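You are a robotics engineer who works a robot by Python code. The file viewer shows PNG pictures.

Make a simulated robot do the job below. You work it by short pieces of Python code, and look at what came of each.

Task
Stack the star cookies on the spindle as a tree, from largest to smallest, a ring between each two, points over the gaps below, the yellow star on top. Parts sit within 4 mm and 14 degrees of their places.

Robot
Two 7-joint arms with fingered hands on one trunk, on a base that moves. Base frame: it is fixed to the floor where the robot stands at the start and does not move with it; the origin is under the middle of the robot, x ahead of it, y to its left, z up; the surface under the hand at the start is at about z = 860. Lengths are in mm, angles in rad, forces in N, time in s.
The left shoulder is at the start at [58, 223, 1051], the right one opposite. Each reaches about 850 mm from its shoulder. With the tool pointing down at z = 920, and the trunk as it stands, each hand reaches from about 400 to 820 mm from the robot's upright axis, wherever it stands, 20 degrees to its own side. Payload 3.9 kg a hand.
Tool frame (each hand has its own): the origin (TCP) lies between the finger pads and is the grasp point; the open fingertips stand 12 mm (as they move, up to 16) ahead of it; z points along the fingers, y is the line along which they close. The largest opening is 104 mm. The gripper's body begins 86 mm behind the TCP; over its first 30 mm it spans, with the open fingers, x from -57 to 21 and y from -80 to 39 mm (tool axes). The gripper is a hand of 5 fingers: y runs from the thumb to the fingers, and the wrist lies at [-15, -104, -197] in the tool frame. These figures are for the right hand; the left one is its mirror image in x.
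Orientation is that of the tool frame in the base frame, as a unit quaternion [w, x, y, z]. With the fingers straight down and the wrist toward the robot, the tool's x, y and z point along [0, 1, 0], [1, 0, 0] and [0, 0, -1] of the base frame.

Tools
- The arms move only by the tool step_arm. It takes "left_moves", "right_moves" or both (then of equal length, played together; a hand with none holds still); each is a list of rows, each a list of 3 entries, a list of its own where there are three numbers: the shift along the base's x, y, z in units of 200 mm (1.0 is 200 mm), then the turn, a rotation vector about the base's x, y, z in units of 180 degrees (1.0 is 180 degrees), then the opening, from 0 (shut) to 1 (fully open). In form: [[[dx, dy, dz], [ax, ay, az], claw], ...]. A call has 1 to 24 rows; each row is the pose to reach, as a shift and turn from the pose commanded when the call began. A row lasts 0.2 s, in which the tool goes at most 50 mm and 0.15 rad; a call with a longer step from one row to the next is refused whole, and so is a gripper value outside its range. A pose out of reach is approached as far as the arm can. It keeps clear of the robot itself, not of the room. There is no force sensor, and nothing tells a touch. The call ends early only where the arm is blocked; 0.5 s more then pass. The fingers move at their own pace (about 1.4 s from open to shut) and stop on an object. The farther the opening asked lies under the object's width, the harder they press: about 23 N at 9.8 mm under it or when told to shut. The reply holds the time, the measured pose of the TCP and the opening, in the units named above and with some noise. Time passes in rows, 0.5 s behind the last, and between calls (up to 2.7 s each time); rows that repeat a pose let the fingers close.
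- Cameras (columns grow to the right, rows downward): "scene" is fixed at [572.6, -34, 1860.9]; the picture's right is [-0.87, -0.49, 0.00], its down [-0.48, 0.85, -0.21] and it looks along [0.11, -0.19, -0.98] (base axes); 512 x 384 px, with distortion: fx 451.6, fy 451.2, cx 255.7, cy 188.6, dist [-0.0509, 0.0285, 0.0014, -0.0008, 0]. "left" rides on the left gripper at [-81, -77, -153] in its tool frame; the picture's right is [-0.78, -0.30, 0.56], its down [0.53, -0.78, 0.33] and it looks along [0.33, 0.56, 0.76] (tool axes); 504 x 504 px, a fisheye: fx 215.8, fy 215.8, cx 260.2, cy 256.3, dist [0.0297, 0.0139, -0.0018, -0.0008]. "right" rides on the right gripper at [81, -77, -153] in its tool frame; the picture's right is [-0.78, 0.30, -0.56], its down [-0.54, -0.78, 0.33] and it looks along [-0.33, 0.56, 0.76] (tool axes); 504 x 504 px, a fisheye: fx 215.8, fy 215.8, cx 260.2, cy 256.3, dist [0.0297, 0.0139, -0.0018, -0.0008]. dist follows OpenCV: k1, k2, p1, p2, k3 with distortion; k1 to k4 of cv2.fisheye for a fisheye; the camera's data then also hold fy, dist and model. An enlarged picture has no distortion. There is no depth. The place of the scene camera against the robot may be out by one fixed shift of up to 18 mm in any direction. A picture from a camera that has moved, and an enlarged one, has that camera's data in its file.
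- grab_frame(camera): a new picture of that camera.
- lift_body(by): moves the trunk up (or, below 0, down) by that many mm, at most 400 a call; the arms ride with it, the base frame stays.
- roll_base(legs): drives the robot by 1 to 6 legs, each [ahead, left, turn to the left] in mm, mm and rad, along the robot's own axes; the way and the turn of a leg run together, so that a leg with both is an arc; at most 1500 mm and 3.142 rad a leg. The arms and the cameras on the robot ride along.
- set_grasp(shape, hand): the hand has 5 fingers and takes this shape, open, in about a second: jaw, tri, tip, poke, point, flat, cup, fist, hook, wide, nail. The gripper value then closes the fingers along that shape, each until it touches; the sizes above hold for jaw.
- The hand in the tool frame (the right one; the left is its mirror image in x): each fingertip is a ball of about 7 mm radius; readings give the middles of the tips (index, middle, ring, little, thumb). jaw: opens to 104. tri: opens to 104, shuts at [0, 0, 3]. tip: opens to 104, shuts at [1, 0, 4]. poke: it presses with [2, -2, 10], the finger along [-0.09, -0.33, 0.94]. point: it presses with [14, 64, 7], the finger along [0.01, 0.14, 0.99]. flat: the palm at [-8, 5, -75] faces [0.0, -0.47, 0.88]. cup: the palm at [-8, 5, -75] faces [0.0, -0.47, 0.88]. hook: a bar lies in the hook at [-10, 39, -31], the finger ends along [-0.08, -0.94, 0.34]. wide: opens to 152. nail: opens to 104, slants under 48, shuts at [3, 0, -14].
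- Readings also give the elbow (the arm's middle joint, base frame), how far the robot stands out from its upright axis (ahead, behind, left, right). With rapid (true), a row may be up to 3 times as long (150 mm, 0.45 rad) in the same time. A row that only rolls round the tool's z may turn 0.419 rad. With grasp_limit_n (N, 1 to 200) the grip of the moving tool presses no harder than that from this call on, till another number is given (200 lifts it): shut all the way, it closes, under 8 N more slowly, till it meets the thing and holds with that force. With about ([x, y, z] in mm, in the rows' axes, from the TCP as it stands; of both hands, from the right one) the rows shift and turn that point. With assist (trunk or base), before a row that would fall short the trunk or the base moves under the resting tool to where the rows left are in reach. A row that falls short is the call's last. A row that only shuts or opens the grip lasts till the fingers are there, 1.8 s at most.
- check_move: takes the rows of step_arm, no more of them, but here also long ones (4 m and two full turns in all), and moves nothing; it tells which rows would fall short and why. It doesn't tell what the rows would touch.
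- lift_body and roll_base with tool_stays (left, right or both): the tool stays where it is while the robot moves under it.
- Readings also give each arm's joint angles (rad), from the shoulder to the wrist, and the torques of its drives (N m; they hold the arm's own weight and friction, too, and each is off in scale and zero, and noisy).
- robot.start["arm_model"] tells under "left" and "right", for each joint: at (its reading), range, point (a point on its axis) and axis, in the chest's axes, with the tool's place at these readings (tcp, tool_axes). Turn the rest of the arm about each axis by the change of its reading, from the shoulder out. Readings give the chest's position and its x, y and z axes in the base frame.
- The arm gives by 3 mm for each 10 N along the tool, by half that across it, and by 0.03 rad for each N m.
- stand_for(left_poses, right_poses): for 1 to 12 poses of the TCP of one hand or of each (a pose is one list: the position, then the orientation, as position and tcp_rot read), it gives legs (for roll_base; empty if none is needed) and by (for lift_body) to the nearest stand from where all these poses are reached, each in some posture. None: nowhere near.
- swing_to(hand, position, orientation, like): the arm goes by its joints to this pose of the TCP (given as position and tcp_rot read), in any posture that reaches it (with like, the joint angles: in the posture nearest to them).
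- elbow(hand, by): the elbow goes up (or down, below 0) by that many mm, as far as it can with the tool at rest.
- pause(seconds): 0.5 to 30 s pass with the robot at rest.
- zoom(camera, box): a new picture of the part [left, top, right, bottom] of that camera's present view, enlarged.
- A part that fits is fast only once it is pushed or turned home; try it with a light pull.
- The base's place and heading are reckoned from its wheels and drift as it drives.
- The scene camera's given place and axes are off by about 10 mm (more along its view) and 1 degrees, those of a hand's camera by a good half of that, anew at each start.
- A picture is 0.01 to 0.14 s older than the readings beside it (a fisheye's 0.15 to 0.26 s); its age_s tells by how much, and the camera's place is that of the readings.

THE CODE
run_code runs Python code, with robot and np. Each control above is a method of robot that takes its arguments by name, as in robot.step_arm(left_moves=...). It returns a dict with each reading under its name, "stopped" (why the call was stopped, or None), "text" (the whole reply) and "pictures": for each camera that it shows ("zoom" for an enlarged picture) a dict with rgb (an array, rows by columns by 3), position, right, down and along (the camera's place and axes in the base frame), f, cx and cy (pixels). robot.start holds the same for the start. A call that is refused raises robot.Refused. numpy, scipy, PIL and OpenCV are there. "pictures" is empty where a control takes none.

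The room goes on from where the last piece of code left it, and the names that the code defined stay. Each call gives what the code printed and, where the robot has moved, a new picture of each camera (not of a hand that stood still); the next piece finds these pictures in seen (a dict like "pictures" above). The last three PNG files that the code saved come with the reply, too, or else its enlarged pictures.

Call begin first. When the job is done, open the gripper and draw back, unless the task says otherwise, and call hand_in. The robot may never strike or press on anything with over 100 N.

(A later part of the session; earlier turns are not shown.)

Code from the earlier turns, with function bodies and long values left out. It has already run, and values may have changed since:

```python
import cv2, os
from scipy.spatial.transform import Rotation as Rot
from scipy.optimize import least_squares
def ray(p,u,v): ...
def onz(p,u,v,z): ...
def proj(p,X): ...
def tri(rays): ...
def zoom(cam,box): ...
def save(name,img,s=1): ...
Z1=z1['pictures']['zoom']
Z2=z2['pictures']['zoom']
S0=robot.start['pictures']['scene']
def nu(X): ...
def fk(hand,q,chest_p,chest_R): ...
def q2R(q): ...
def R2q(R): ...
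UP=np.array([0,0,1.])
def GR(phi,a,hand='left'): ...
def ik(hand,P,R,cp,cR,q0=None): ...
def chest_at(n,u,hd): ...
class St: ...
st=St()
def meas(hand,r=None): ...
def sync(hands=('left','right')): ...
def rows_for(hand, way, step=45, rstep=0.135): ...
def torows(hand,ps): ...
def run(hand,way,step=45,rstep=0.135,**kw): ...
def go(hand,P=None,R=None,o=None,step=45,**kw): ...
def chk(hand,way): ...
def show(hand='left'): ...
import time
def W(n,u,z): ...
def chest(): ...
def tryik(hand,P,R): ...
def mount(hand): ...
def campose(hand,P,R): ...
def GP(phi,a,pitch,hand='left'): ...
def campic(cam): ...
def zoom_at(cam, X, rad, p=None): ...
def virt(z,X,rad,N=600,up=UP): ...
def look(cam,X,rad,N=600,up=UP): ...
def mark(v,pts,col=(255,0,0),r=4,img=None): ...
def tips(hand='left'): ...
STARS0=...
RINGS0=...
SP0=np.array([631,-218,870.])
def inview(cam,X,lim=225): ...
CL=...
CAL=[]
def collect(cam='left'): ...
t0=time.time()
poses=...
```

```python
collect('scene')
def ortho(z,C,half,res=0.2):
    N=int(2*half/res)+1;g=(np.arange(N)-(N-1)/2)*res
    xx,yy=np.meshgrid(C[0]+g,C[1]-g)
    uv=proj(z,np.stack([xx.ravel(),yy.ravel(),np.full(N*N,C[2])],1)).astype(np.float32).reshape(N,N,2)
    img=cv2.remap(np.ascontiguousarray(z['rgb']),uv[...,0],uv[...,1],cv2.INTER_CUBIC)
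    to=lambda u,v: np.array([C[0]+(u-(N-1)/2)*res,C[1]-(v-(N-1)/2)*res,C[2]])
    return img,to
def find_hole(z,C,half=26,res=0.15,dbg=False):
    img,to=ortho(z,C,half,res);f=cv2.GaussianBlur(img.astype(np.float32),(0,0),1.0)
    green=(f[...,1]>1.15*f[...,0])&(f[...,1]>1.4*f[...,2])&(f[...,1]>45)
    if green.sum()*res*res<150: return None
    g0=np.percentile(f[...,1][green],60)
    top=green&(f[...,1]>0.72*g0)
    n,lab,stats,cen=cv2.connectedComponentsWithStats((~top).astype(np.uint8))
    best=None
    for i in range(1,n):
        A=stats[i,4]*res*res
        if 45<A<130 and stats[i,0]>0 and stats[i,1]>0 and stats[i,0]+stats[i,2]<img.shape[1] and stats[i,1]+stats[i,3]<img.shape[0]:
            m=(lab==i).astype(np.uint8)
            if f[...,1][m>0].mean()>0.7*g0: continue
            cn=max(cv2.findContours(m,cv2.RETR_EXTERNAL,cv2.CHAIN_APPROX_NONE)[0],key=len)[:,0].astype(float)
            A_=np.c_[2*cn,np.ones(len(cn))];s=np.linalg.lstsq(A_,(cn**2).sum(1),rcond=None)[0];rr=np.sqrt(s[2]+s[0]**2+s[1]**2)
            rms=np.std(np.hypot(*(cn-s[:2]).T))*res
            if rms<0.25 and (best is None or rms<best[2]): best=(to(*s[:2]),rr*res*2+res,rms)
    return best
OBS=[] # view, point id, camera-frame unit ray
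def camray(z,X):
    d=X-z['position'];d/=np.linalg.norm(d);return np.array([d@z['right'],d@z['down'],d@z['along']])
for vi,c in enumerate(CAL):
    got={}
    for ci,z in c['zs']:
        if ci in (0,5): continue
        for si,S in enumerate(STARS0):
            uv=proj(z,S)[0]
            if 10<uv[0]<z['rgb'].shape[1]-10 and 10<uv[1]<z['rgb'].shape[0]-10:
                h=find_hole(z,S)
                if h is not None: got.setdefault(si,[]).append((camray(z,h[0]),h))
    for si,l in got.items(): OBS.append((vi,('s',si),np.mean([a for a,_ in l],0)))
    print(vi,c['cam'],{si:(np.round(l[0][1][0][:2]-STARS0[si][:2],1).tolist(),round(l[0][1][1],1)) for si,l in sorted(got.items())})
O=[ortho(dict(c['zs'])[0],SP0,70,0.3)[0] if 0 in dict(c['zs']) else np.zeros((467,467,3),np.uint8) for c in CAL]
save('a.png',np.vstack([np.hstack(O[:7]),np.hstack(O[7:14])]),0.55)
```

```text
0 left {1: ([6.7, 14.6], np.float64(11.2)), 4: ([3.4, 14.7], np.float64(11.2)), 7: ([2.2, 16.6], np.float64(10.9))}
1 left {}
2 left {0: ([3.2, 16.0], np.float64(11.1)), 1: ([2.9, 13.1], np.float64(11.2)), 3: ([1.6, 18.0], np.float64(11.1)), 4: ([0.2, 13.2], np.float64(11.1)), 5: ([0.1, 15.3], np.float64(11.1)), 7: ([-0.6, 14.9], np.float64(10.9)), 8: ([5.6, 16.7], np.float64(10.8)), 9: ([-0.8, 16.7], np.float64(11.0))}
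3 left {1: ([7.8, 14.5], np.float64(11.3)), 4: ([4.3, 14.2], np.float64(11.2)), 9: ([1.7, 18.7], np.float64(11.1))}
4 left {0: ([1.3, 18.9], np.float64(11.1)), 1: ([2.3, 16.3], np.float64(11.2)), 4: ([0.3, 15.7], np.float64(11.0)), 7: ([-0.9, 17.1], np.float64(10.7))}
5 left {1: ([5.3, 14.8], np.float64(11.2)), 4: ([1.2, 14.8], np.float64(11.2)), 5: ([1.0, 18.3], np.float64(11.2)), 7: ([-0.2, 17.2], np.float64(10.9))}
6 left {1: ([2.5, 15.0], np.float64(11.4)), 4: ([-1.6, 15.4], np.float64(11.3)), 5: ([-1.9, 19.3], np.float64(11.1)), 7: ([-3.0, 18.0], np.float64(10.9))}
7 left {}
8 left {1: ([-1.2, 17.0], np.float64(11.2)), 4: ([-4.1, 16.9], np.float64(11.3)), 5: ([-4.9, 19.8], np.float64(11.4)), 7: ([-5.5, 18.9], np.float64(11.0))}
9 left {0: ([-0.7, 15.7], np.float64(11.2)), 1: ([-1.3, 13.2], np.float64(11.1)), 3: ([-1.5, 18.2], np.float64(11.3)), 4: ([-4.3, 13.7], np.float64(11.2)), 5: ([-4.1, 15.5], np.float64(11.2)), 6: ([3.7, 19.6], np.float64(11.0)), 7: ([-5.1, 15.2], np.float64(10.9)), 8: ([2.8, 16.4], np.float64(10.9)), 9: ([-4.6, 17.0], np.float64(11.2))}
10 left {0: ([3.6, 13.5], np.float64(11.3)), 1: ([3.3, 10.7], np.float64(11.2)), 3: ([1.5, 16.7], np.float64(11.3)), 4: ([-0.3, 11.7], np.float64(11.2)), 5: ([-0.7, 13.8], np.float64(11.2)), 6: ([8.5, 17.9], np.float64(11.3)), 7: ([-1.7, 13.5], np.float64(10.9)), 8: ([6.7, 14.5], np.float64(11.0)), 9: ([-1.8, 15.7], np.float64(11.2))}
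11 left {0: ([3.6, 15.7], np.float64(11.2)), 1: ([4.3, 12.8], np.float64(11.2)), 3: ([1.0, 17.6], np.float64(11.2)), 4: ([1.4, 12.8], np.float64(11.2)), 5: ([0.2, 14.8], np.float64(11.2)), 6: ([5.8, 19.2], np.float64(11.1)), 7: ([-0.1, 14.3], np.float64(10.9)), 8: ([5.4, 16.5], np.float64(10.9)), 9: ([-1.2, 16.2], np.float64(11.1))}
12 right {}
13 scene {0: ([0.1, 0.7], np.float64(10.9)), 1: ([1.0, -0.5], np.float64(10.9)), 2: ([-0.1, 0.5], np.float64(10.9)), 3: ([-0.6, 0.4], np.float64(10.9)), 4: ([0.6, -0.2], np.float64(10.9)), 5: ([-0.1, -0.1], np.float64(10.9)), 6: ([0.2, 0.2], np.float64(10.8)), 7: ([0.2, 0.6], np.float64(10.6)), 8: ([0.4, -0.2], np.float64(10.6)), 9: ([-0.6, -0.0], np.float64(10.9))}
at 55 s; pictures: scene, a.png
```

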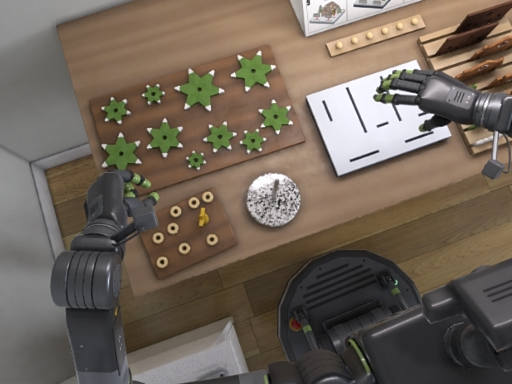

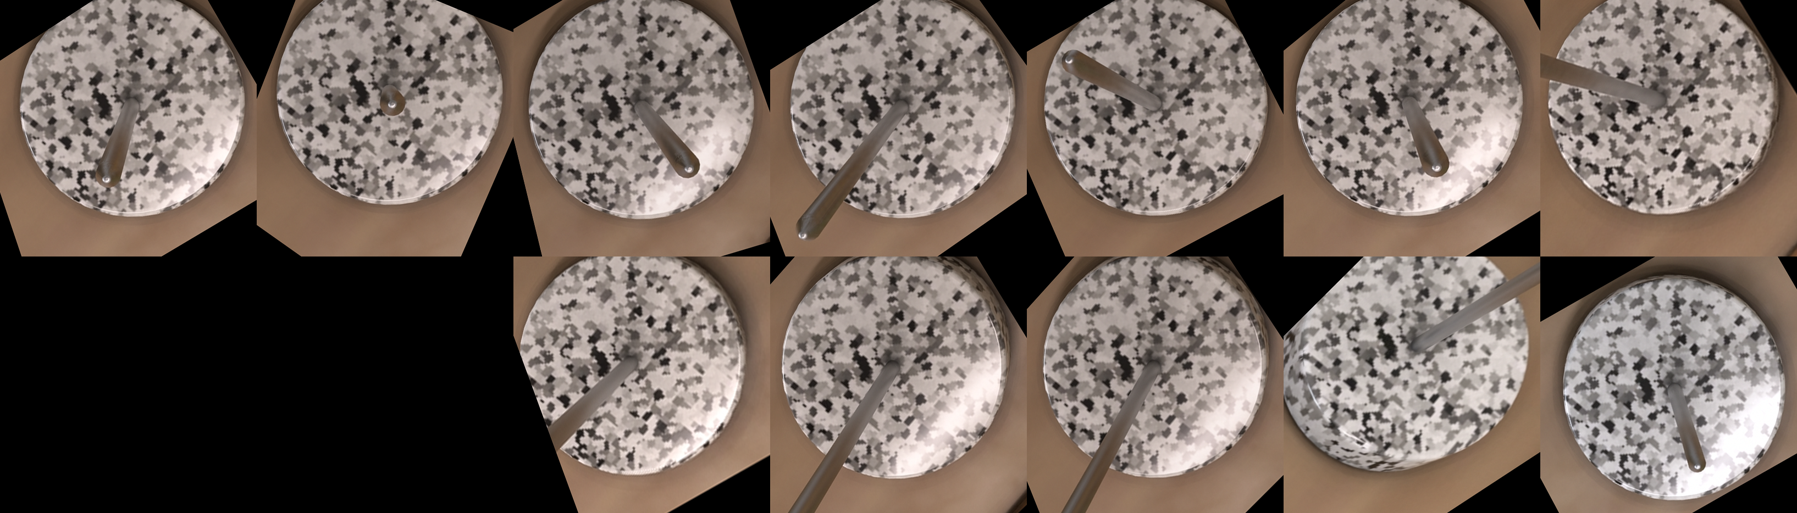

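```python
def hp(img):
    g=img.astype(np.float32).mean(2);return cv2.GaussianBlur(g,(0,0),1.0)-cv2.GaussianBlur(g,(0,0),12)
def match(ref,img,pu,pv,h,srch,c=None):
    cu,cv_=(pu,pv) if c is None else (int(round(c[0])),int(round(c[1])))
    T=ref[pv-h:pv+h+1,pu-h:pu+h+1]
    x0,y0=max(cu-h-srch,0),max(cv_-h-srch,0)
    I=img[y0:cv_+h+srch+1,x0:cu+h+srch+1]
    if I.shape[0]<T.shape[0]+3 or I.shape[1]<T.shape[1]+3: return None
    M=cv2.matchTemplate(I,T,cv2.TM_CCOEFF_NORMED);_,s,_,(a,b)=cv2.minMaxLoc(M)
    if not(0<a<M.shape[1]-1 and 0<b<M.shape[0]-1): return None
    da=0.5*(M[b,a-1]-M[b,a+1])/(M[b,a-1]-2*s+M[b,a+1]);db=0.5*(M[b-1,a]-M[b+1,a])/(M[b-1,a]-2*s+M[b+1,a])
    return x0+a+da+h,y0+b+db+h,s
GC=np.array([634,-197,872.])
refimg,refto=ortho(dict(CAL[1]['zs'])[0],GC,85,0.25);ref=hp(refimg);Nc=(ref.shape[0]-1)//2
GP_=[(Nc+int(r_*4*np.cos(t)),Nc+int(r_*4*np.sin(t))) for r_,k in ((22,5),(42,9)) for t in np.arange(k)*2*np.pi/k]
OBS=[o for o in OBS if o[1][0]=='s']
for vi,c in enumerate(CAL):
    if 0 not in dict(c['zs']): continue
    z=dict(c['zs'])[0];img,to=ortho(z,GC,85,0.25);I=hp(img);k=0
    for pi,(pu,pv) in enumerate(GP_):
        m=match(ref,I,pu,pv,28,110)
        if m and m[2]>0.82: OBS.append((vi,('g',pi),camray(z,to(m[0],m[1]))));k+=1
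    print(vi,k,end='; ')
def camR(p): return np.stack([p['right'],p['down'],p['along']],1)
def orth(R): U,_,V=np.linalg.svd(R);return U@V
def corr_pose(p,x):
    R=orth(camR(p));return np.array(p['position'])+R@x[:3], R@Rot.from_rotvec(x[3:6]).as_matrix()
ids=sorted({o[1] for o in OBS});idx={k:i for i,k in enumerate(ids)}
X0=np.array([STARS0[k[1]]+[0,16,0] if k[0]=='s' else refto(*GP_[k[1]]) for k in ids])
cams=['left','right','scene']
def resid(x,det=False):
    cx={c:x[6*i:6*i+6] for i,c in enumerate(cams)};X=x[18:].reshape(-1,3)
    ps=[corr_pose(c['zs'][0][1],cx[c['cam']]) for c in CAL];out=[]
    for vi,k,d in OBS:
        o,R=ps[vi];v=R.T@(X[idx[k]]-o);out.append(np.cross(v,d)*(1 if CAL[vi]['cam']=='left' else 0.5))
    if det: return np.array(out)
    return np.r_[np.ravel(out),x[:3]*0.02,x[6:9]*0.01,x[12:15]*0.003]
s=least_squares(resid,np.r_[np.zeros(18),X0.ravel()],loss='soft_l1',f_scale=0.5,x_scale=np.r_[[1,1,1,.003,.003,.003]*3,np.ones(X0.size)])
print();print(s.x[:18].reshape(3,6)*[1,1,1,57.3,57.3,57.3])
e=resid(s.x,True)
for vi in range(len(CAL)):
    m=np.array([o[0]==vi for o in OBS])
    if m.any(): print(vi,m.sum(),np.sqrt((e[m]**2).sum(1).mean()).round(2),e[m].mean(0))
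XS=s.x[18:].reshape(-1,3)
for k in ids: print(k,XS[idx[k]])
```

```text
0 13; 1 14; 2 12; 3 12; 4 12; 5 12; 6 12; 9 13; 10 13; 11 13; 12 14; 13 12; 
[[-2.132  6.977  3.278 -0.535  0.729 -0.48 ]
 [-1.757 -4.224  1.966 -0.519 -0.372  0.034]
 [ 0.723 12.206  2.443 -0.571 -0.184 -1.12 ]]
0 16 1.05 [ 0.063 -0.894  0.414]
1 14 0.74 [-0.66  -0.178  0.21 ]
2 20 0.32 [-0.128 -0.153  0.057]
3 15 8.86 [-1.305 -0.254  0.271]
4 16 9.77 [-3.019  1.017  0.377]
5 16 0.85 [-0.524  0.563 -0.233]
6 16 0.88 [ 0.775 -0.122 -0.259]
8 4 1.24 [ 0.279  0.846 -0.742]
9 22 0.94 [-0.634  0.317  0.491]
10 22 0.8 [ 0.311 -0.665 -0.018]
11 22 1.26 [ 0.915  0.484 -0.614]
12 14 0.11 [-0.     0.001 -0.   ]
13 22 5.33 [-1.099 -0.133  0.05 ]
('g', 0) [ 646.745 -197.806  878.677]
('g', 1) [ 632.22  -218.028  878.776]
('g', 2) [ 608.203 -210.322  878.693]
('g', 3) [ 608.298 -185.414  879.216]
('g', 4) [ 631.905 -177.731  878.879]
('g', 5) [ 666.128 -197.751  878.567]
('g', 6) [ 656.49  -223.798  878.341]
('g', 7) [ 632.738 -237.91   878.629]
('g', 8) [ 604.875 -232.995  878.577]
('g', 9) [ 587.37  -211.825  878.86 ]
('g', 10) [ 587.444 -184.013  879.377]
('g', 11) [ 604.795 -162.388  879.75 ]
('g', 12) [ 632.326 -157.876  878.983]
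('g', 13) [ 656.318 -171.857  878.822]
('s', 0) [ 903.015 -334.759  877.745]
('s', 1) [ 819.823 -439.849  877.017]
('s', 2) [1125.099 -146.476  509.575]
('s', 3) [ 908.273 -195.134  877.78 ]
('s', 4) [ 717.166 -368.088  877.063]
('s', 5) [ 801.837 -261.895  876.116]
('s', 6) [1043.011 -193.19   876.793]
('s', 7) [ 732.365 -291.721  877.029]
('s', 8) [ 989.927 -271.023  877.241]
('s', 9) [ 819.175 -187.016  877.346]
at 55 s; pictures: none, as the robot has not moved
```

```python
en=np.linalg.norm(e,axis=1)
OBS=[o for o,v in zip(OBS,en) if v<4 and o[1]!=('s',2)]
ids=sorted({o[1] for o in OBS});idx={k:i for i,k in enumerate(ids)}
X0=np.array([STARS0[k[1]]+[-6,20,5] if k[0]=='s' else refto(*GP_[k[1]])+[-8,0,6] for k in ids])
NV=12
def resid2(x,det=False,sp=0.7,sr=0.002):
    cx={c:x[6*i:6*i+6] for i,c in enumerate(cams)};dv=x[18:18+6*NV].reshape(NV,6);X=x[18+6*NV:].reshape(-1,3)
    ps=[corr_pose(c['zs'][0][1],cx[c['cam']]) for c in CAL];out=[]
    for i in range(NV): ps[i]=(ps[i][0]+dv[i,:3],Rot.from_rotvec(dv[i,3:]).as_matrix()@ps[i][1])
    for vi,k,d in OBS:
        o,R=ps[vi];v=R.T@(X[idx[k]]-o);out.append(np.cross(v,d)*(1 if CAL[vi]['cam']=='left' else 0.5))
    if det: return np.array(out)
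    return np.r_[np.ravel(out)/0.12,x[:3]/8,x[6:9]/8,x[12:15]/30,(dv/[sp,sp,sp,sr,sr,sr]).ravel()]
sc=np.r_[[1,1,1,.003,.003,.003]*(3+NV),np.ones(X0.size)]
s2=least_squares(resid2,np.r_[s.x[:18],np.zeros(6*NV),X0.ravel()],loss='soft_l1',f_scale=2,x_scale=sc,max_nfev=30)
print(s2.x[:18].reshape(3,6)*[1,1,1,57.3,57.3,57.3])
cov=np.linalg.inv(s2.jac.T@s2.jac);print(np.sqrt(np.diag(cov))[:18].reshape(3,6)*[1,1,1,57.3,57.3,57.3])
print(s2.x[18:18+6*NV].reshape(NV,6)*[1,1,1,57.3,57.3,57.3])
e=resid2(s2.x,True)
print([(vi,np.sqrt((e[np.array([o[0]==vi for o in OBS])]**2).sum(1).mean()).round(2)) for vi in sorted({o[0] for o in OBS})])
XS=s2.x[18+6*NV:].reshape(-1,3)
for k in ids: print(k,XS[idx[k]])
```

```text
[[-0.051  7.161  1.108 -0.384  0.615 -0.453]
 [-3.66  -1.897 -0.59  -0.077  0.116 -0.226]
 [ 3.481 12.124 -0.999 -0.552 -0.244 -1.045]]
[[0.927 1.103 1.084 0.105 0.11  0.134]
 [2.162 2.362 1.985 0.242 0.288 0.264]
 [3.144 3.67  2.258 0.208 0.183 0.129]]
[[-0.549 -0.221  0.37  -0.073  0.086  0.058]
 [-0.104 -0.18  -0.795 -0.034  0.022  0.069]
 [-0.151 -0.241 -0.112 -0.018 -0.042  0.012]
 [-0.592  0.526 -0.052 -0.066  0.101 -0.042]
 [ 0.236 -0.247  0.544 -0.015 -0.036 -0.033]
 [ 0.486 -0.038 -0.159 -0.097 -0.089 -0.024]
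 [-0.027  0.103  0.063 -0.001  0.008 -0.054]
 [ 0.     0.    -0.     0.     0.    -0.   ]
 [ 0.135  0.717 -0.278  0.111 -0.022 -0.044]
 [ 0.904 -0.649  0.342  0.031 -0.066  0.014]
 [-0.211 -0.087  0.351  0.045  0.087  0.018]
 [-0.035  0.331 -0.315  0.113  0.031 -0.063]]
[(0, np.float64(0.03)), (1, np.float64(0.02)), (2, np.float64(0.03)), (3, np.float64(0.05)), (4, np.float64(0.05)), (5, np.float64(0.04)), (6, np.float64(0.03)), (8, np.float64(0.02)), (9, np.float64(0.05)), (10, np.float64(0.03)), (11, np.float64(0.04)), (12, np.float64(0.01)), (13, np.float64(0.03))]
('g', 0) [ 645.28  -198.958  879.264]
('g', 1) [ 630.548 -219.158  879.238]
('g', 2) [ 606.705 -211.445  879.229]
('g', 3) [ 606.663 -186.691  879.265]
('g', 4) [ 630.413 -178.869  879.291]
('g', 5) [ 664.679 -198.89   879.249]
('g', 6) [ 655.073 -224.894  879.193]
('g', 7) [ 631.102 -239.087  879.234]
('g', 8) [ 603.87  -234.335  879.224]
('g', 9) [ 585.83  -213.002  879.259]
('g', 10) [ 585.761 -185.298  879.304]
('g', 11) [ 603.45  -163.901  879.312]
('g', 12) [ 630.832 -158.993  879.29 ]
('g', 13) [ 654.868 -172.99   879.295]
('s', 0) [ 902.778 -337.157  877.716]
('s', 1) [ 818.627 -441.689  877.671]
('s', 3) [ 908.04  -196.796  877.511]
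('s', 4) [ 715.681 -369.401  877.794]
('s', 5) [ 800.358 -262.676  877.768]
('s', 6) [1042.972 -194.529  877.377]
('s', 7) [ 731.069 -292.852  877.954]
('s', 8) [ 989.804 -272.965  877.586]
('s', 9) [ 817.997 -188.205  877.512]
at 55 s; pictures: none, as the robot has not moved
```

```python
CORR={c:s2.x[6*i:6*i+6].copy() for i,c in enumerate(cams)}
DV=s2.x[18:18+6*NV].reshape(NV,6)
def fix(p,cam,dv=None):
    o,R=corr_pose(p,CORR[cam])
    if dv is not None: o=o+dv[:3];R=Rot.from_rotvec(dv[3:]).as_matrix()@R
    q=dict(p);q.update(position=o,right=R[:,0],down=R[:,1],along=R[:,2]);return q
CZ=[{ci:fix(z,c['cam'],DV[vi] if vi<NV else None) for ci,z in c['zs']} for vi,c in enumerate(CAL)]
def zoom(cam,box): return fix(robot.zoom(camera=cam,box=[float(b) for b in box])['pictures']['zoom'],cam)
_campose=campose
def campose(hand,P,R): return fix(_campose(hand,P,R),hand)
S0raw=S0;S0=fix(S0raw,'scene')
ZS=877.6
STARS=np.array([XS[idx[('s',i)]] if ('s',i) in idx else [0,0,0] for i in range(10)])
STARS[2]=find_hole(CZ[13][4],np.r_[STARS0[2,:2]+[-10,24],ZS])[0]
print(STARS)
ims=[]
for i in range(10):
    ci=[1,1,4,3,2,2,4,2,4,3][i]
    img,to=ortho(CZ[13][ci],STARS[i],60,0.33);ims.append(img)
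save('a.png',np.vstack([np.hstack(ims[:5]),np.hstack(ims[5:])]))
v=virt(CZ[12][5],[740,-82,895],50,700);v2=virt(CZ[10][5],[740,-82,895],50,700)
save('b.png',np.hstack([v['rgb'],v2['rgb']]))
```

```text
[[ 902.778 -337.157  877.716]
 [ 818.627 -441.689  877.671]
 [ 972.438 -114.324  877.6  ]
 [ 908.04  -196.796  877.511]
 [ 715.681 -369.401  877.794]
 [ 800.358 -262.676  877.768]
 [1042.972 -194.529  877.377]
 [ 731.069 -292.852  877.954]
 [ 989.804 -272.965  877.586]
 [ 817.997 -188.205  877.512]]
at 55 s; pictures: a.png, b.png
```

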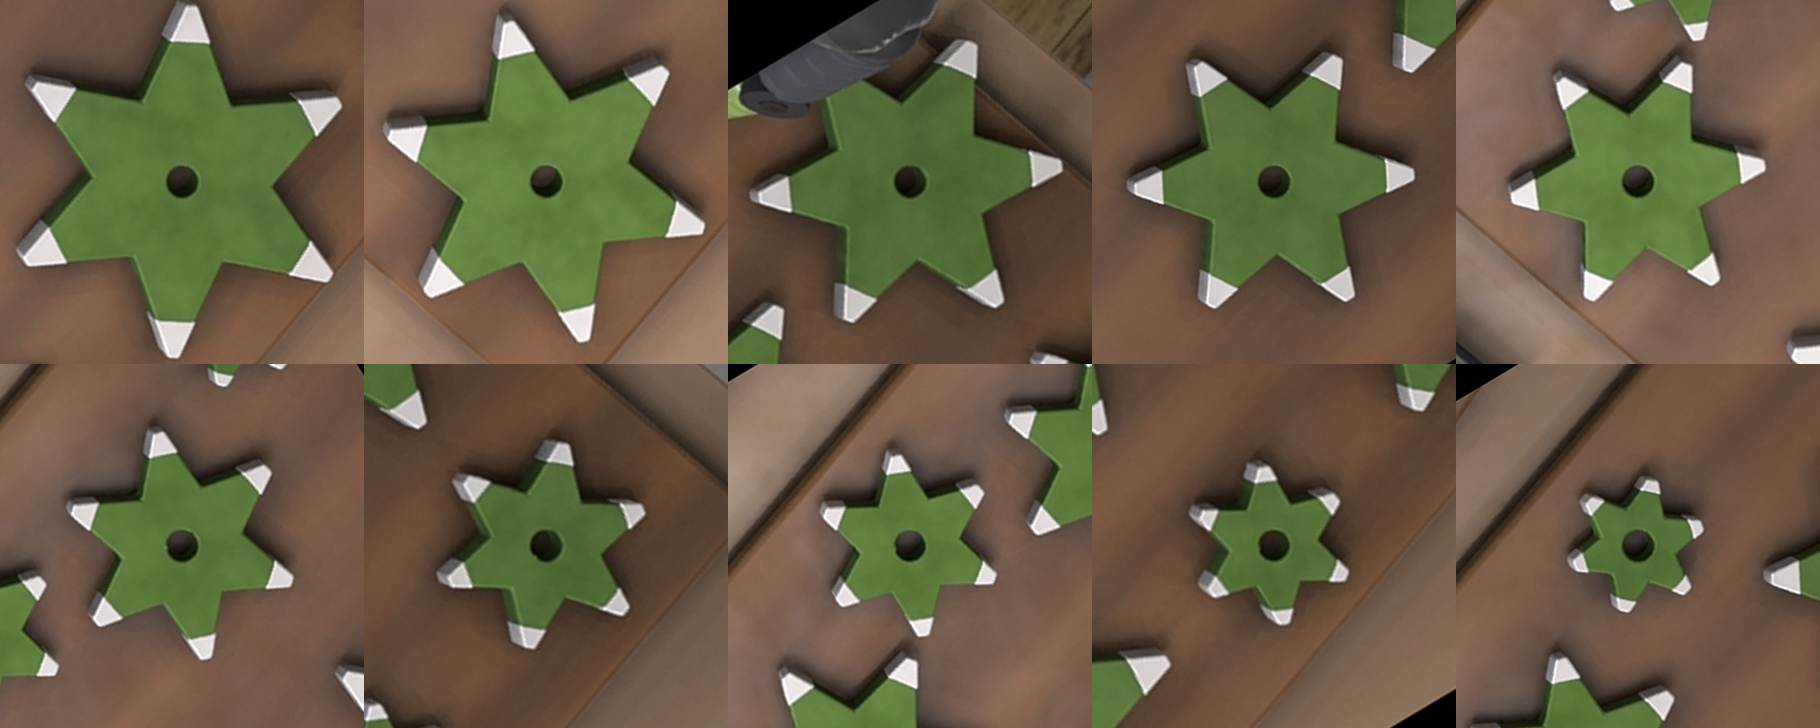

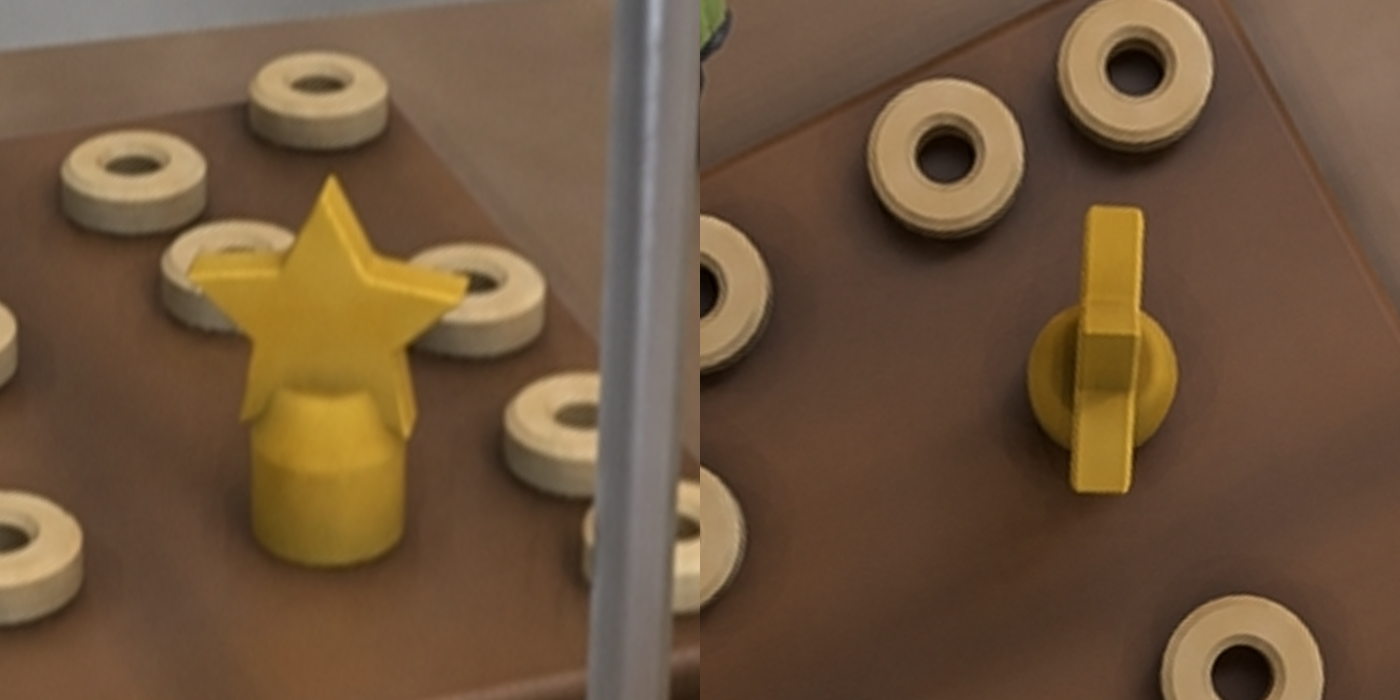

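```python
def star_sdf(x,y,th,Ro,Ri,w=1.6):
    r=np.hypot(x,y);a=np.abs((np.arctan2(y,x)-th+np.pi/6)%(np.pi/3)-np.pi/6)
    px,py=r*np.cos(a),r*np.sin(a);A=np.array([Ro,w]);B=Ri*np.array([np.cos(np.pi/6),.5]);t=(B-A)/np.linalg.norm(B-A)
    return np.maximum((px-A[0])*t[1]-(py-A[1])*t[0],px-Ro)
def grid(C,half,res):
    N=int(2*half/res)+1;g=(np.arange(N)-(N-1)/2)*res;return np.meshgrid(C[0]+g,C[1]-g)
def starmask(img):
    f=img.astype(np.float32)+1;k=(f[...,0]-f[...,1])/f.sum(2)
    return np.clip((0.075-k)/0.05,0,1)
def fit_star(zs,C,Ro,th=None,fixC=True):
    data=[]
    for z in zs:
        img,to=ortho(z,C,Ro+10,0.4);xx,yy=grid(C,Ro+10,0.4);ok=(img.sum(2)>20)&(np.hypot(xx-C[0],yy-C[1])>8)&(np.hypot(xx-C[0],yy-C[1])<Ro+6)
        data.append((xx[ok],yy[ok],starmask(img)[ok],z['position']))
    def f(p,s=0.3):
        out=[]
        for xx,yy,m,o in data:
            d=np.min([star_sdf(o[0]+(xx-o[0])*k-C[0],o[1]+(yy-o[1])*k-C[1],p[0],p[1],p[2],p[4]) for k in 1+np.linspace(0,1,5)*p[3]/(o[2]-C[2])],0)
            out.append(0.5-0.5*np.tanh(d/s/2)-m)
        return np.concatenate(out)
    if th is None:
        ths=np.radians(np.arange(0,60,3));th=ths[np.argmin([np.sum(f([t,Ro,.53*Ro,8,1.6])**2) for t in ths])]
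    s=least_squares(f,[th,Ro,.53*Ro,8,1.6],x_scale=[.02,1,1,1,1],loss='soft_l1',f_scale=0.3,max_nfev=15);return s.x
SG=[]
for i in range(10):
    ci=[1,1,4,3,2,2,4,2,4,3][i];zs=[CZ[13][ci]]+[CZ[v][ci] for v in (9,10,11) if (v,('s',i)) in {o[:2] for o in OBS} and ci in CZ[v]][:2]+[CZ[12][ci]]
    p=fit_star(zs,STARS[i],58-4*i);SG.append(p);print(i,len(zs),np.degrees(p[0]).round(1)%60,p[1:])
v=virt(CZ[12][5],[625.6,-199,1040],35,700);v2=virt(CZ[11][5],[772,45,875],25,700)
save('b.png',np.hstack([v['rgb'],v2['rgb']]))
save('a.png',ortho(CZ[10][5],np.array([770,-45,878.]),110,0.25)[0])
```

```text
0 4 27.0 [58.179 30.014  7.964  1.907]
1 4 43.3 [54.115 27.925  7.868  1.793]
2 2 6.1 [50.652 26.613  7.83   2.536]
3 4 3.0 [46.288 24.38   7.825  1.939]
4 4 7.4 [42.047 22.486  7.652  1.919]
5 4 41.9 [38.216 20.88   7.531  1.9  ]
6 4 20.5 [34.396 19.062  7.713  2.002]
7 4 38.7 [30.102 17.182  7.988  1.835]
8 4 37.3 [26.172 15.086  8.269  1.903]
9 4 17.5 [22.264 13.286  7.642  1.793]
at 55 s; pictures: b.png, a.png
```

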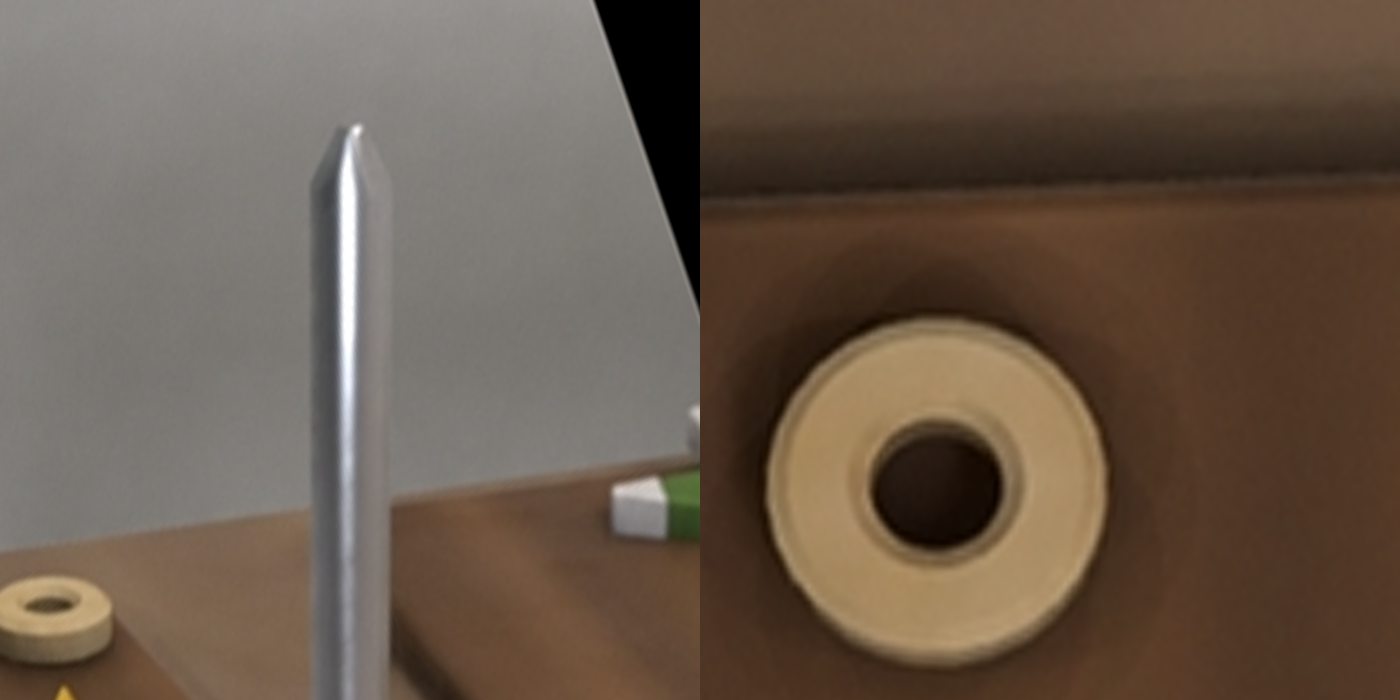

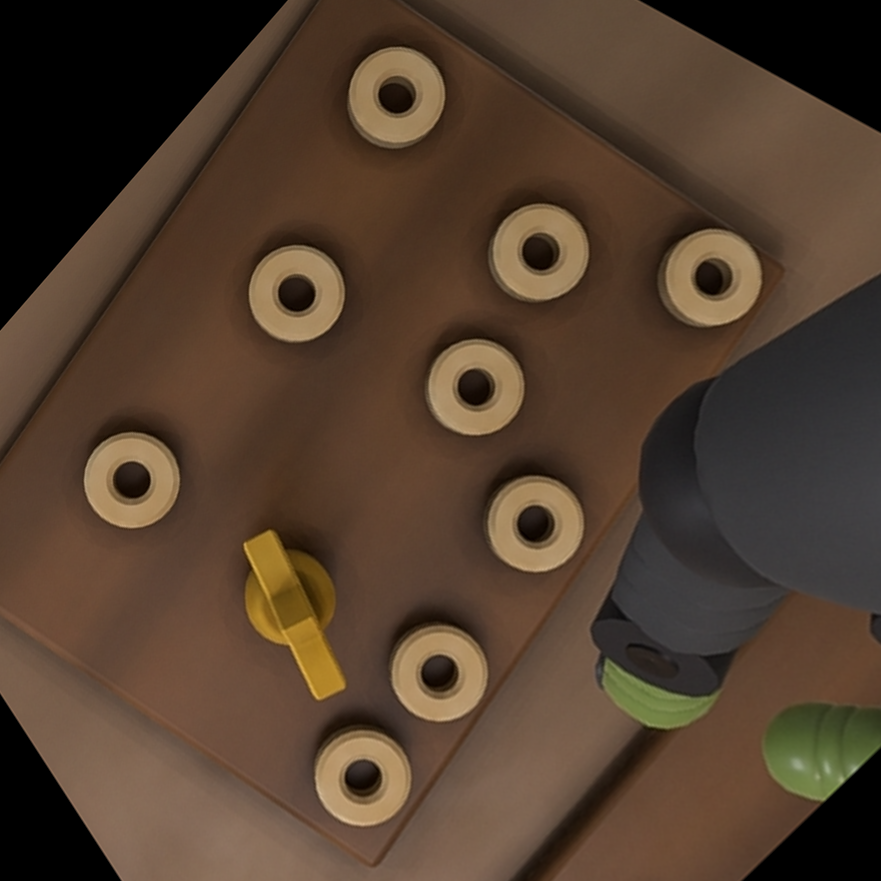

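```python
CR=campose('right',*meas('right'))['position'];print(CR)
Pt=np.array([740,-180,1150.]);az=np.degrees(np.arctan2(*(Pt-CR)[[1,0]]));print(az)
print(chk('left',[(Pt,GR(az,28))]))
go('left',Pt,GR(az,28),0.25);st.r=robot.pause(seconds=0.5);show();print(st.r['left_fingertips'])
P,R=meas('left')
v1=look('right',P+[0,0,70],120,900);i1=mark(v1,tips())
for p in [P+[0,0,h] for h in range(0,200,10)]: mark(v1,[p],(0,255,255),2,i1)
x0=np.cross(UP,R[:,1])
for h in range(-60,100,10): mark(v1,[P+x0*h+[0,0,-10]],(255,255,0),2,i1)
save('a.png',i1)
```

```text
[ 345.714 -365.135 1165.334]
25.15222728013393
every row is in reach
left fingertips at the last pose, as now bent (base frame): [[754.0, -178.0, 1146.0], [725.0, -155.0, 1186.0], [715.0, -140.0, 1186.0], [708.0, -129.0, 1187.0], [730.0, -188.0, 1146.0]]
left t 57.0 P [ 741.5 -182.1 1147.7] err [ 1.5 -2.1 -2.3] rot err [ 0.14 -0.33  0.11] w 25.8 elbow [663.8, 139.5, 1192.7] q [2.382, 0.852, -1.468, 1.906, -1.798, 1.953, -1.021]
[[-0.5, 20.3, 4.3], [10.0, -3.7, -47.1], [24.7, -7.1, -54.5], [35.6, -8.1, -62.4], [0.2, -20.1, 2.9]]
at 57 s; pictures: scene, left, a.png
```

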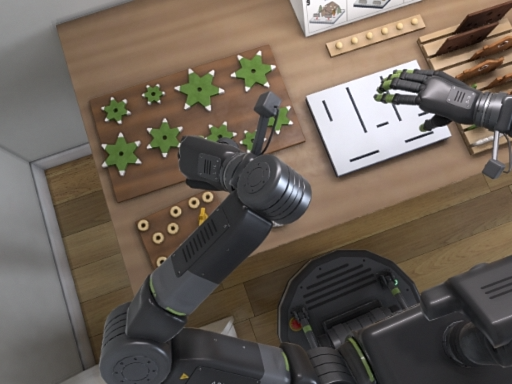

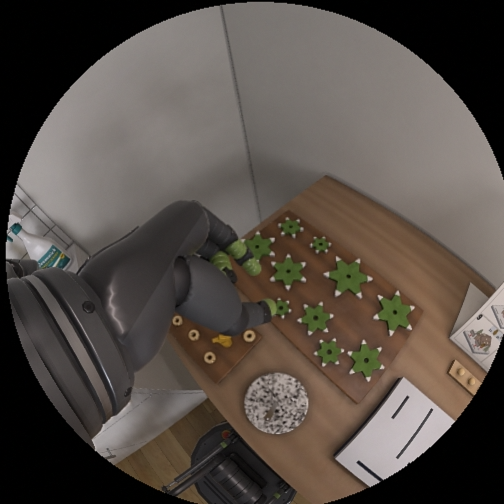

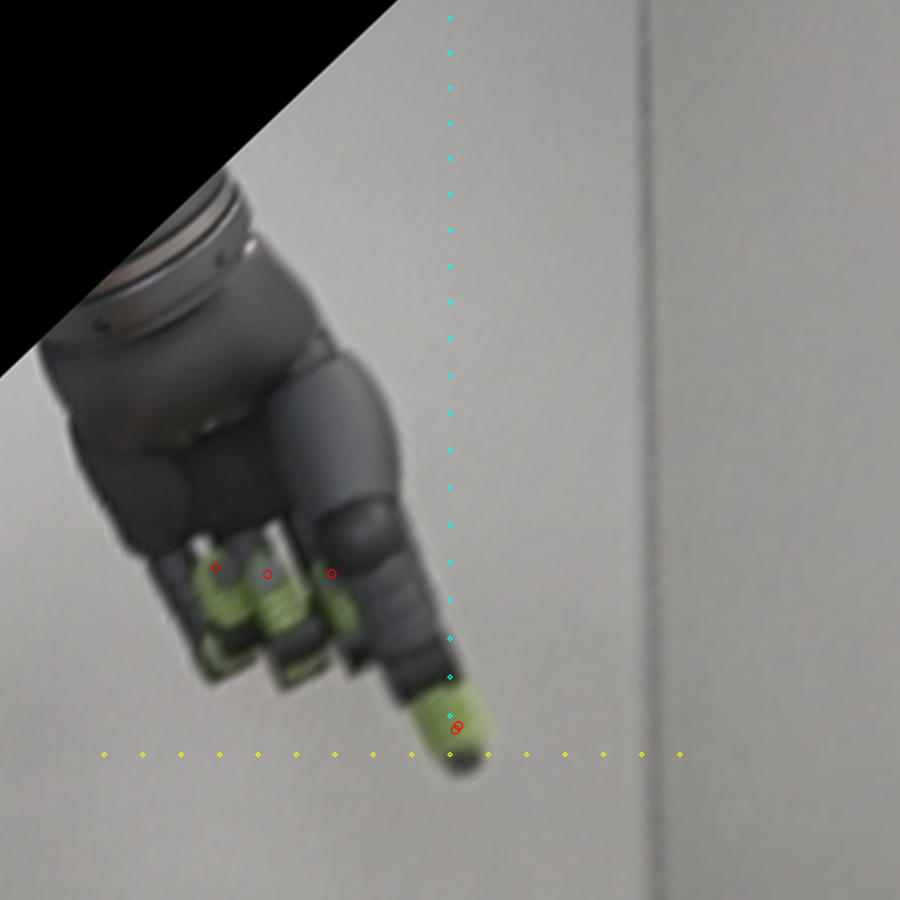

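```python
from scipy.ndimage import map_coordinates
def circfit(P):
    s=np.linalg.lstsq(np.c_[2*P,np.ones(len(P))],(P**2).sum(1),rcond=None)[0];return s[:2],np.sqrt(s[2]+s[0]**2+s[1]**2)
def ring_coarse(z,C,half=12):
    res=0.4;img,to=ortho(z,C,half+16,res);f=img.astype(np.float32);g=np.clip(f[...,0]-f[...,2],0,None)*(f[...,0]>f[...,1])+0.3*f[...,1]*(f[...,0]>f[...,1])
    xx,yy=grid([0,0],15,res);r_=np.hypot(xx,yy);T=((r_<11.8)&(r_>5.2)).astype(np.float32)
    M=cv2.matchTemplate(g.astype(np.float32),T,cv2.TM_CCOEFF_NORMED);_,s,_,(a,b)=cv2.minMaxLoc(M);h=(T.shape[0]-1)/2
    return to(a+h,b+h),s
def ring_top(z,C):
    # far half of the outer rim (widest part, 1.2 mm under the top) + sides
    C,s=ring_coarse(z,C);C=C.copy();o=z['position'];az=np.arctan2(C[1]-o[1],C[0]-o[0]);g=z['rgb'].astype(np.float32)[...,:2].mean(2)
    pts=[]
    for t in az+np.radians(np.linspace(-85,85,35)):
        rr=np.arange(10,14.01,0.05);X=C+np.outer(rr,[np.cos(t),np.sin(t),0]);uv=proj(z,X)
        v=map_coordinates(g,[uv[:,1],uv[:,0]],order=3);d=np.gradient(v);k=np.argmin(d);pts.append(X[k,:2])
    pts=np.array(pts);f=least_squares(lambda c:np.hypot(*(pts-c).T)-12,C[:2],loss='cauchy',f_scale=0.15)
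    return np.r_[f.x,C[2]],np.median(abs(f.fun)),s,circfit(pts)[1]
RINGS=[]
for i,R_ in enumerate(RINGS0):
    rays=[];info=[]
    for v in (9,10,11,13,2,0,12):
        if 5 not in CZ[v]: continue
        z=CZ[v][5];C,res,sc_,rad=ring_top(z,np.r_[R_[:2]+[-12,23],877])
        if res<0.12 and sc_>0.6: rays.append((z['position'],(C-z['position'])/np.linalg.norm(C-z['position'])));info.append((v,round(float(rad),2)))
    X,e_=tri(rays);RINGS.append(X);print(i,X,e_,info)
RINGS=np.array(RINGS)
v3=look('left',P,45,700,up=R[:,1]);i3=mark(v3,tips(),r=3)
for t,rad in zip(tips()[[0,4]],(7,8)):
    u=proj(v3,t)[0];cv2.circle(i3,(int(u[0]),int(u[1])),int(rad*v3['f']/np.linalg.norm(t-v3['position'])),(255,0,0),1)
save('a.png',i3)
ims=[]
for v in (0,1,2,4,5,13):
    vv=virt(CZ[v][0],[625.6,-199,1062],12,300,up=np.array([0,1.,0]));ims.append(mark(vv,[[625.6,-199,1062]],r=2))
save('b.png',np.hstack(ims))
```

```text
0 [838.999  -3.944 876.384] [0.11, 0.07, 0.12, 0.1, 0.14] [(9, 12.08), (10, 12.01), (11, 12.03), (2, 12.06), (0, 12.06)]
1 [795.538   2.365 876.544] [0.15, 0.1, 0.09, 0.14, 0.06, 0.11] [(9, 12.05), (10, 11.99), (11, 12.01), (13, 12.02), (2, 12.05), (0, 12.05)]
2 [779.314 -31.644 876.614] [0.17, 0.09, 0.09, 0.16, 0.04, 0.08] [(9, 12.07), (10, 12.0), (11, 12.01), (13, 12.04), (2, 12.04), (0, 11.99)]
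3 [794.292 -66.004 876.512] [0.15, 0.09, 0.09, 0.1, 0.04, 0.06] [(9, 12.03), (10, 12.03), (11, 11.99), (13, 12.05), (2, 12.08), (0, 12.08)]
4 [ 770.14  -103.554  876.554] [0.18, 0.07, 0.09, 0.11, 0.03, 0.06] [(9, 12.0), (10, 11.99), (11, 11.97), (13, 12.03), (2, 12.07), (0, 12.01)]
5 [ 750.925 -129.84   876.528] [0.2, 0.09, 0.09, 0.12, 0.04, 0.08] [(9, 12.01), (10, 12.0), (11, 11.99), (13, 11.82), (2, 12.04), (0, 12.01)]
6 [692.796 -55.013 876.831] [0.18, 0.09, 0.14, 0.12, 0.07, 0.09] [(9, 12.0), (10, 12.0), (11, 11.98), (13, 12.01), (2, 12.0), (0, 11.96)]
7 [734.223  -8.044 876.819] [0.16, 0.09, 0.1, 0.11, 0.06, 0.12] [(9, 11.98), (10, 11.99), (11, 12.01), (13, 12.01), (2, 12.03), (0, 12.0)]
8 [759.394  41.699 876.827] [0.16, 0.1, 0.11, 0.14, 0.08, 0.15] [(9, 12.06), (10, 11.99), (11, 11.99), (13, 12.05), (2, 12.05), (0, 11.97)]
at 57 s; pictures: a.png, b.png
```

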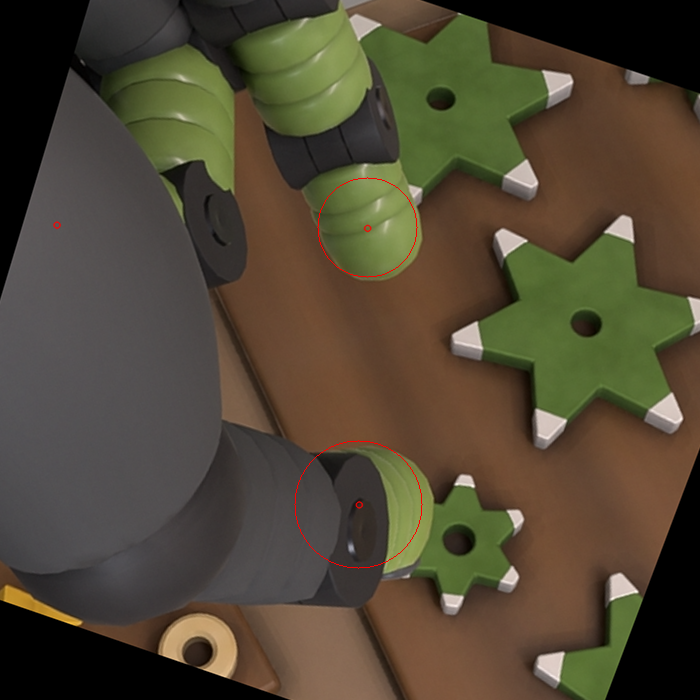

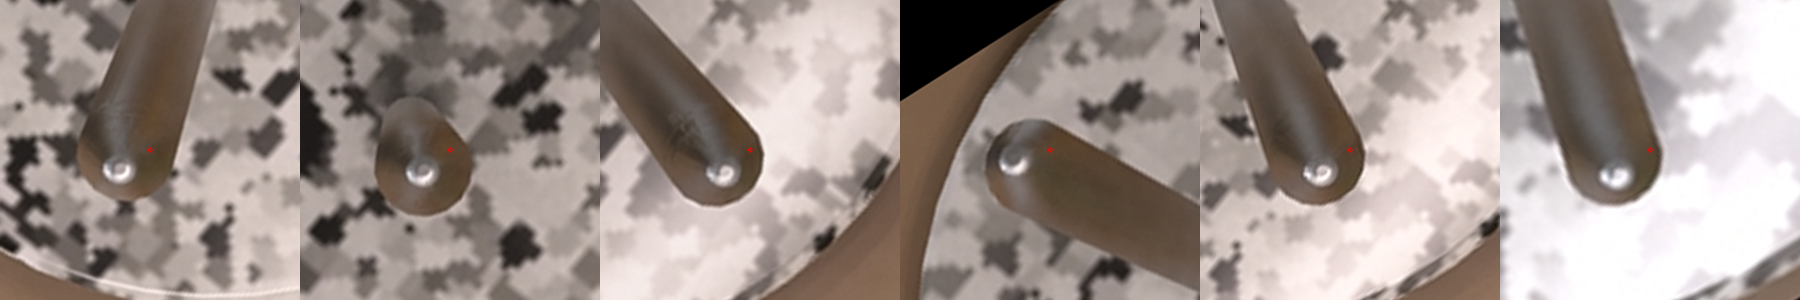

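```python
rays=[]
for v,uv in zip((0,1,2,4,5,13),[(119,170),(121,172),(122,172),(113,161),(120,173),(113,177)]):
    rays.append(ray(virt(CZ[v][0],[625.6,-199,1062],12,300,up=np.array([0,1.,0])),*uv))
rays.append(ray(virt(CZ[12][5],[625.6,-199,1040],35,700),351,127))
TIP,e_=tri(rays);print('tip',TIP,e_)
ZB=869.7;ZG=879.25;A=25
PC=np.array([-0.6,0,3.4])  # pinch point in the tool frame
def tcp_for(C,R): return np.array(C,float)-R@PC
def servo(hand,P,R=None,tol=0.35,n=5,gain=0.9,verbose=False,o=None):
    P=np.array(P,float)
    for i in range(n):
        Pm,Rm=meas(hand);err=P-Pm
        if verbose: print('  servo',err)
        if np.linalg.norm(err)<tol: break
        Rc=st.cmd[hand][1]
        if R is not None:
            rv=Rot.from_matrix(R@Rm.T).as_rotvec()
            if np.linalg.norm(rv)>0.008: Rc=Rot.from_rotvec(rv).as_matrix()@Rc
        go(hand,st.cmd[hand][0]+gain*err,Rc,o)
    return P-meas(hand)[0]
def off(hand='left'): return st.cmd[hand][0]-meas(hand)[0]
i=0;phi=np.degrees(SG[0][0])%60+30-60;print(phi)
R=GR(phi,A);Pg=tcp_for([*STARS[0,:2],ZB+7.7],R)
print(chk('left',[(Pg+[0,0,260],R),(Pg+[0,0,40],R),(Pg,R)]))
run('left',[(Pg+[0,0,260],R,0.75),(Pg+[0,0,30],R,None)]);show()
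print(servo('left',Pg+[0,0,30],R,verbose=True));show();print(st.r['left_fingertips'])
st.r=robot.pause(seconds=0.5)
z=zoom_at('left',STARS[0],70);h=find_hole(z,STARS[0]);print(h)
v=virt(z,STARS[0],70,700);save('a.png',mark(v,np.vstack([tips()[[0,4]]*[1,1,0]+[0,0,ZS],STARS[0]])))
```

```text
tip [ 623.081 -200.472 1064.173] [0.32, 0.34, 0.08, 0.36, 0.02, 0.62, 0.18]
-3.0203614000633365
every row is in reach
left fingertips at the last pose, as now bent (base frame): [[924.0, -339.0, 875.0], [902.0, -308.0, 918.0], [900.0, -290.0, 918.0], [899.0, -277.0, 920.0], [883.0, -336.0, 876.0]]
left t 59.8 P [ 903.3 -334.6  909. ] err [ 0.418  0.579 -1.228] rot err [-0.08  0.08  0.01] w 78.8 elbow [701.6, 54.3, 1075.6] q [1.819, 0.679, -1.613, 1.326, -2.07, 1.051, -1.602]
  servo [-0.418 -0.579  1.228]
  servo [-0.618 -0.179 -1.072]
  servo [0.282 1.221 0.628]
  servo [-1.218 -0.279  0.728]
  servo [ 1.282 -0.679  0.528]
[-1.118  1.321 -1.772]
left t 63.1 P [ 904.  -336.5  912. ] err [ 1.739 -0.878 -0.063] rot err [-0.18  0.15 -0.08] w 78.8 elbow [703.4, 54.3, 1075.3] q [1.822, 0.675, -1.611, 1.319, -2.065, 1.054, -1.607]
[[-0.1, 46.2, 4.5], [10.0, -3.7, -47.1], [24.7, -7.1, -54.5], [35.6, -8.1, -62.4], [1.0, -46.3, 2.5]]
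(array([ 903.725, -336.585,  877.716]), np.float64(10.596701359017912), np.float64(0.10639950245294481))
at 64 s; pictures: scene, left, a.png
```

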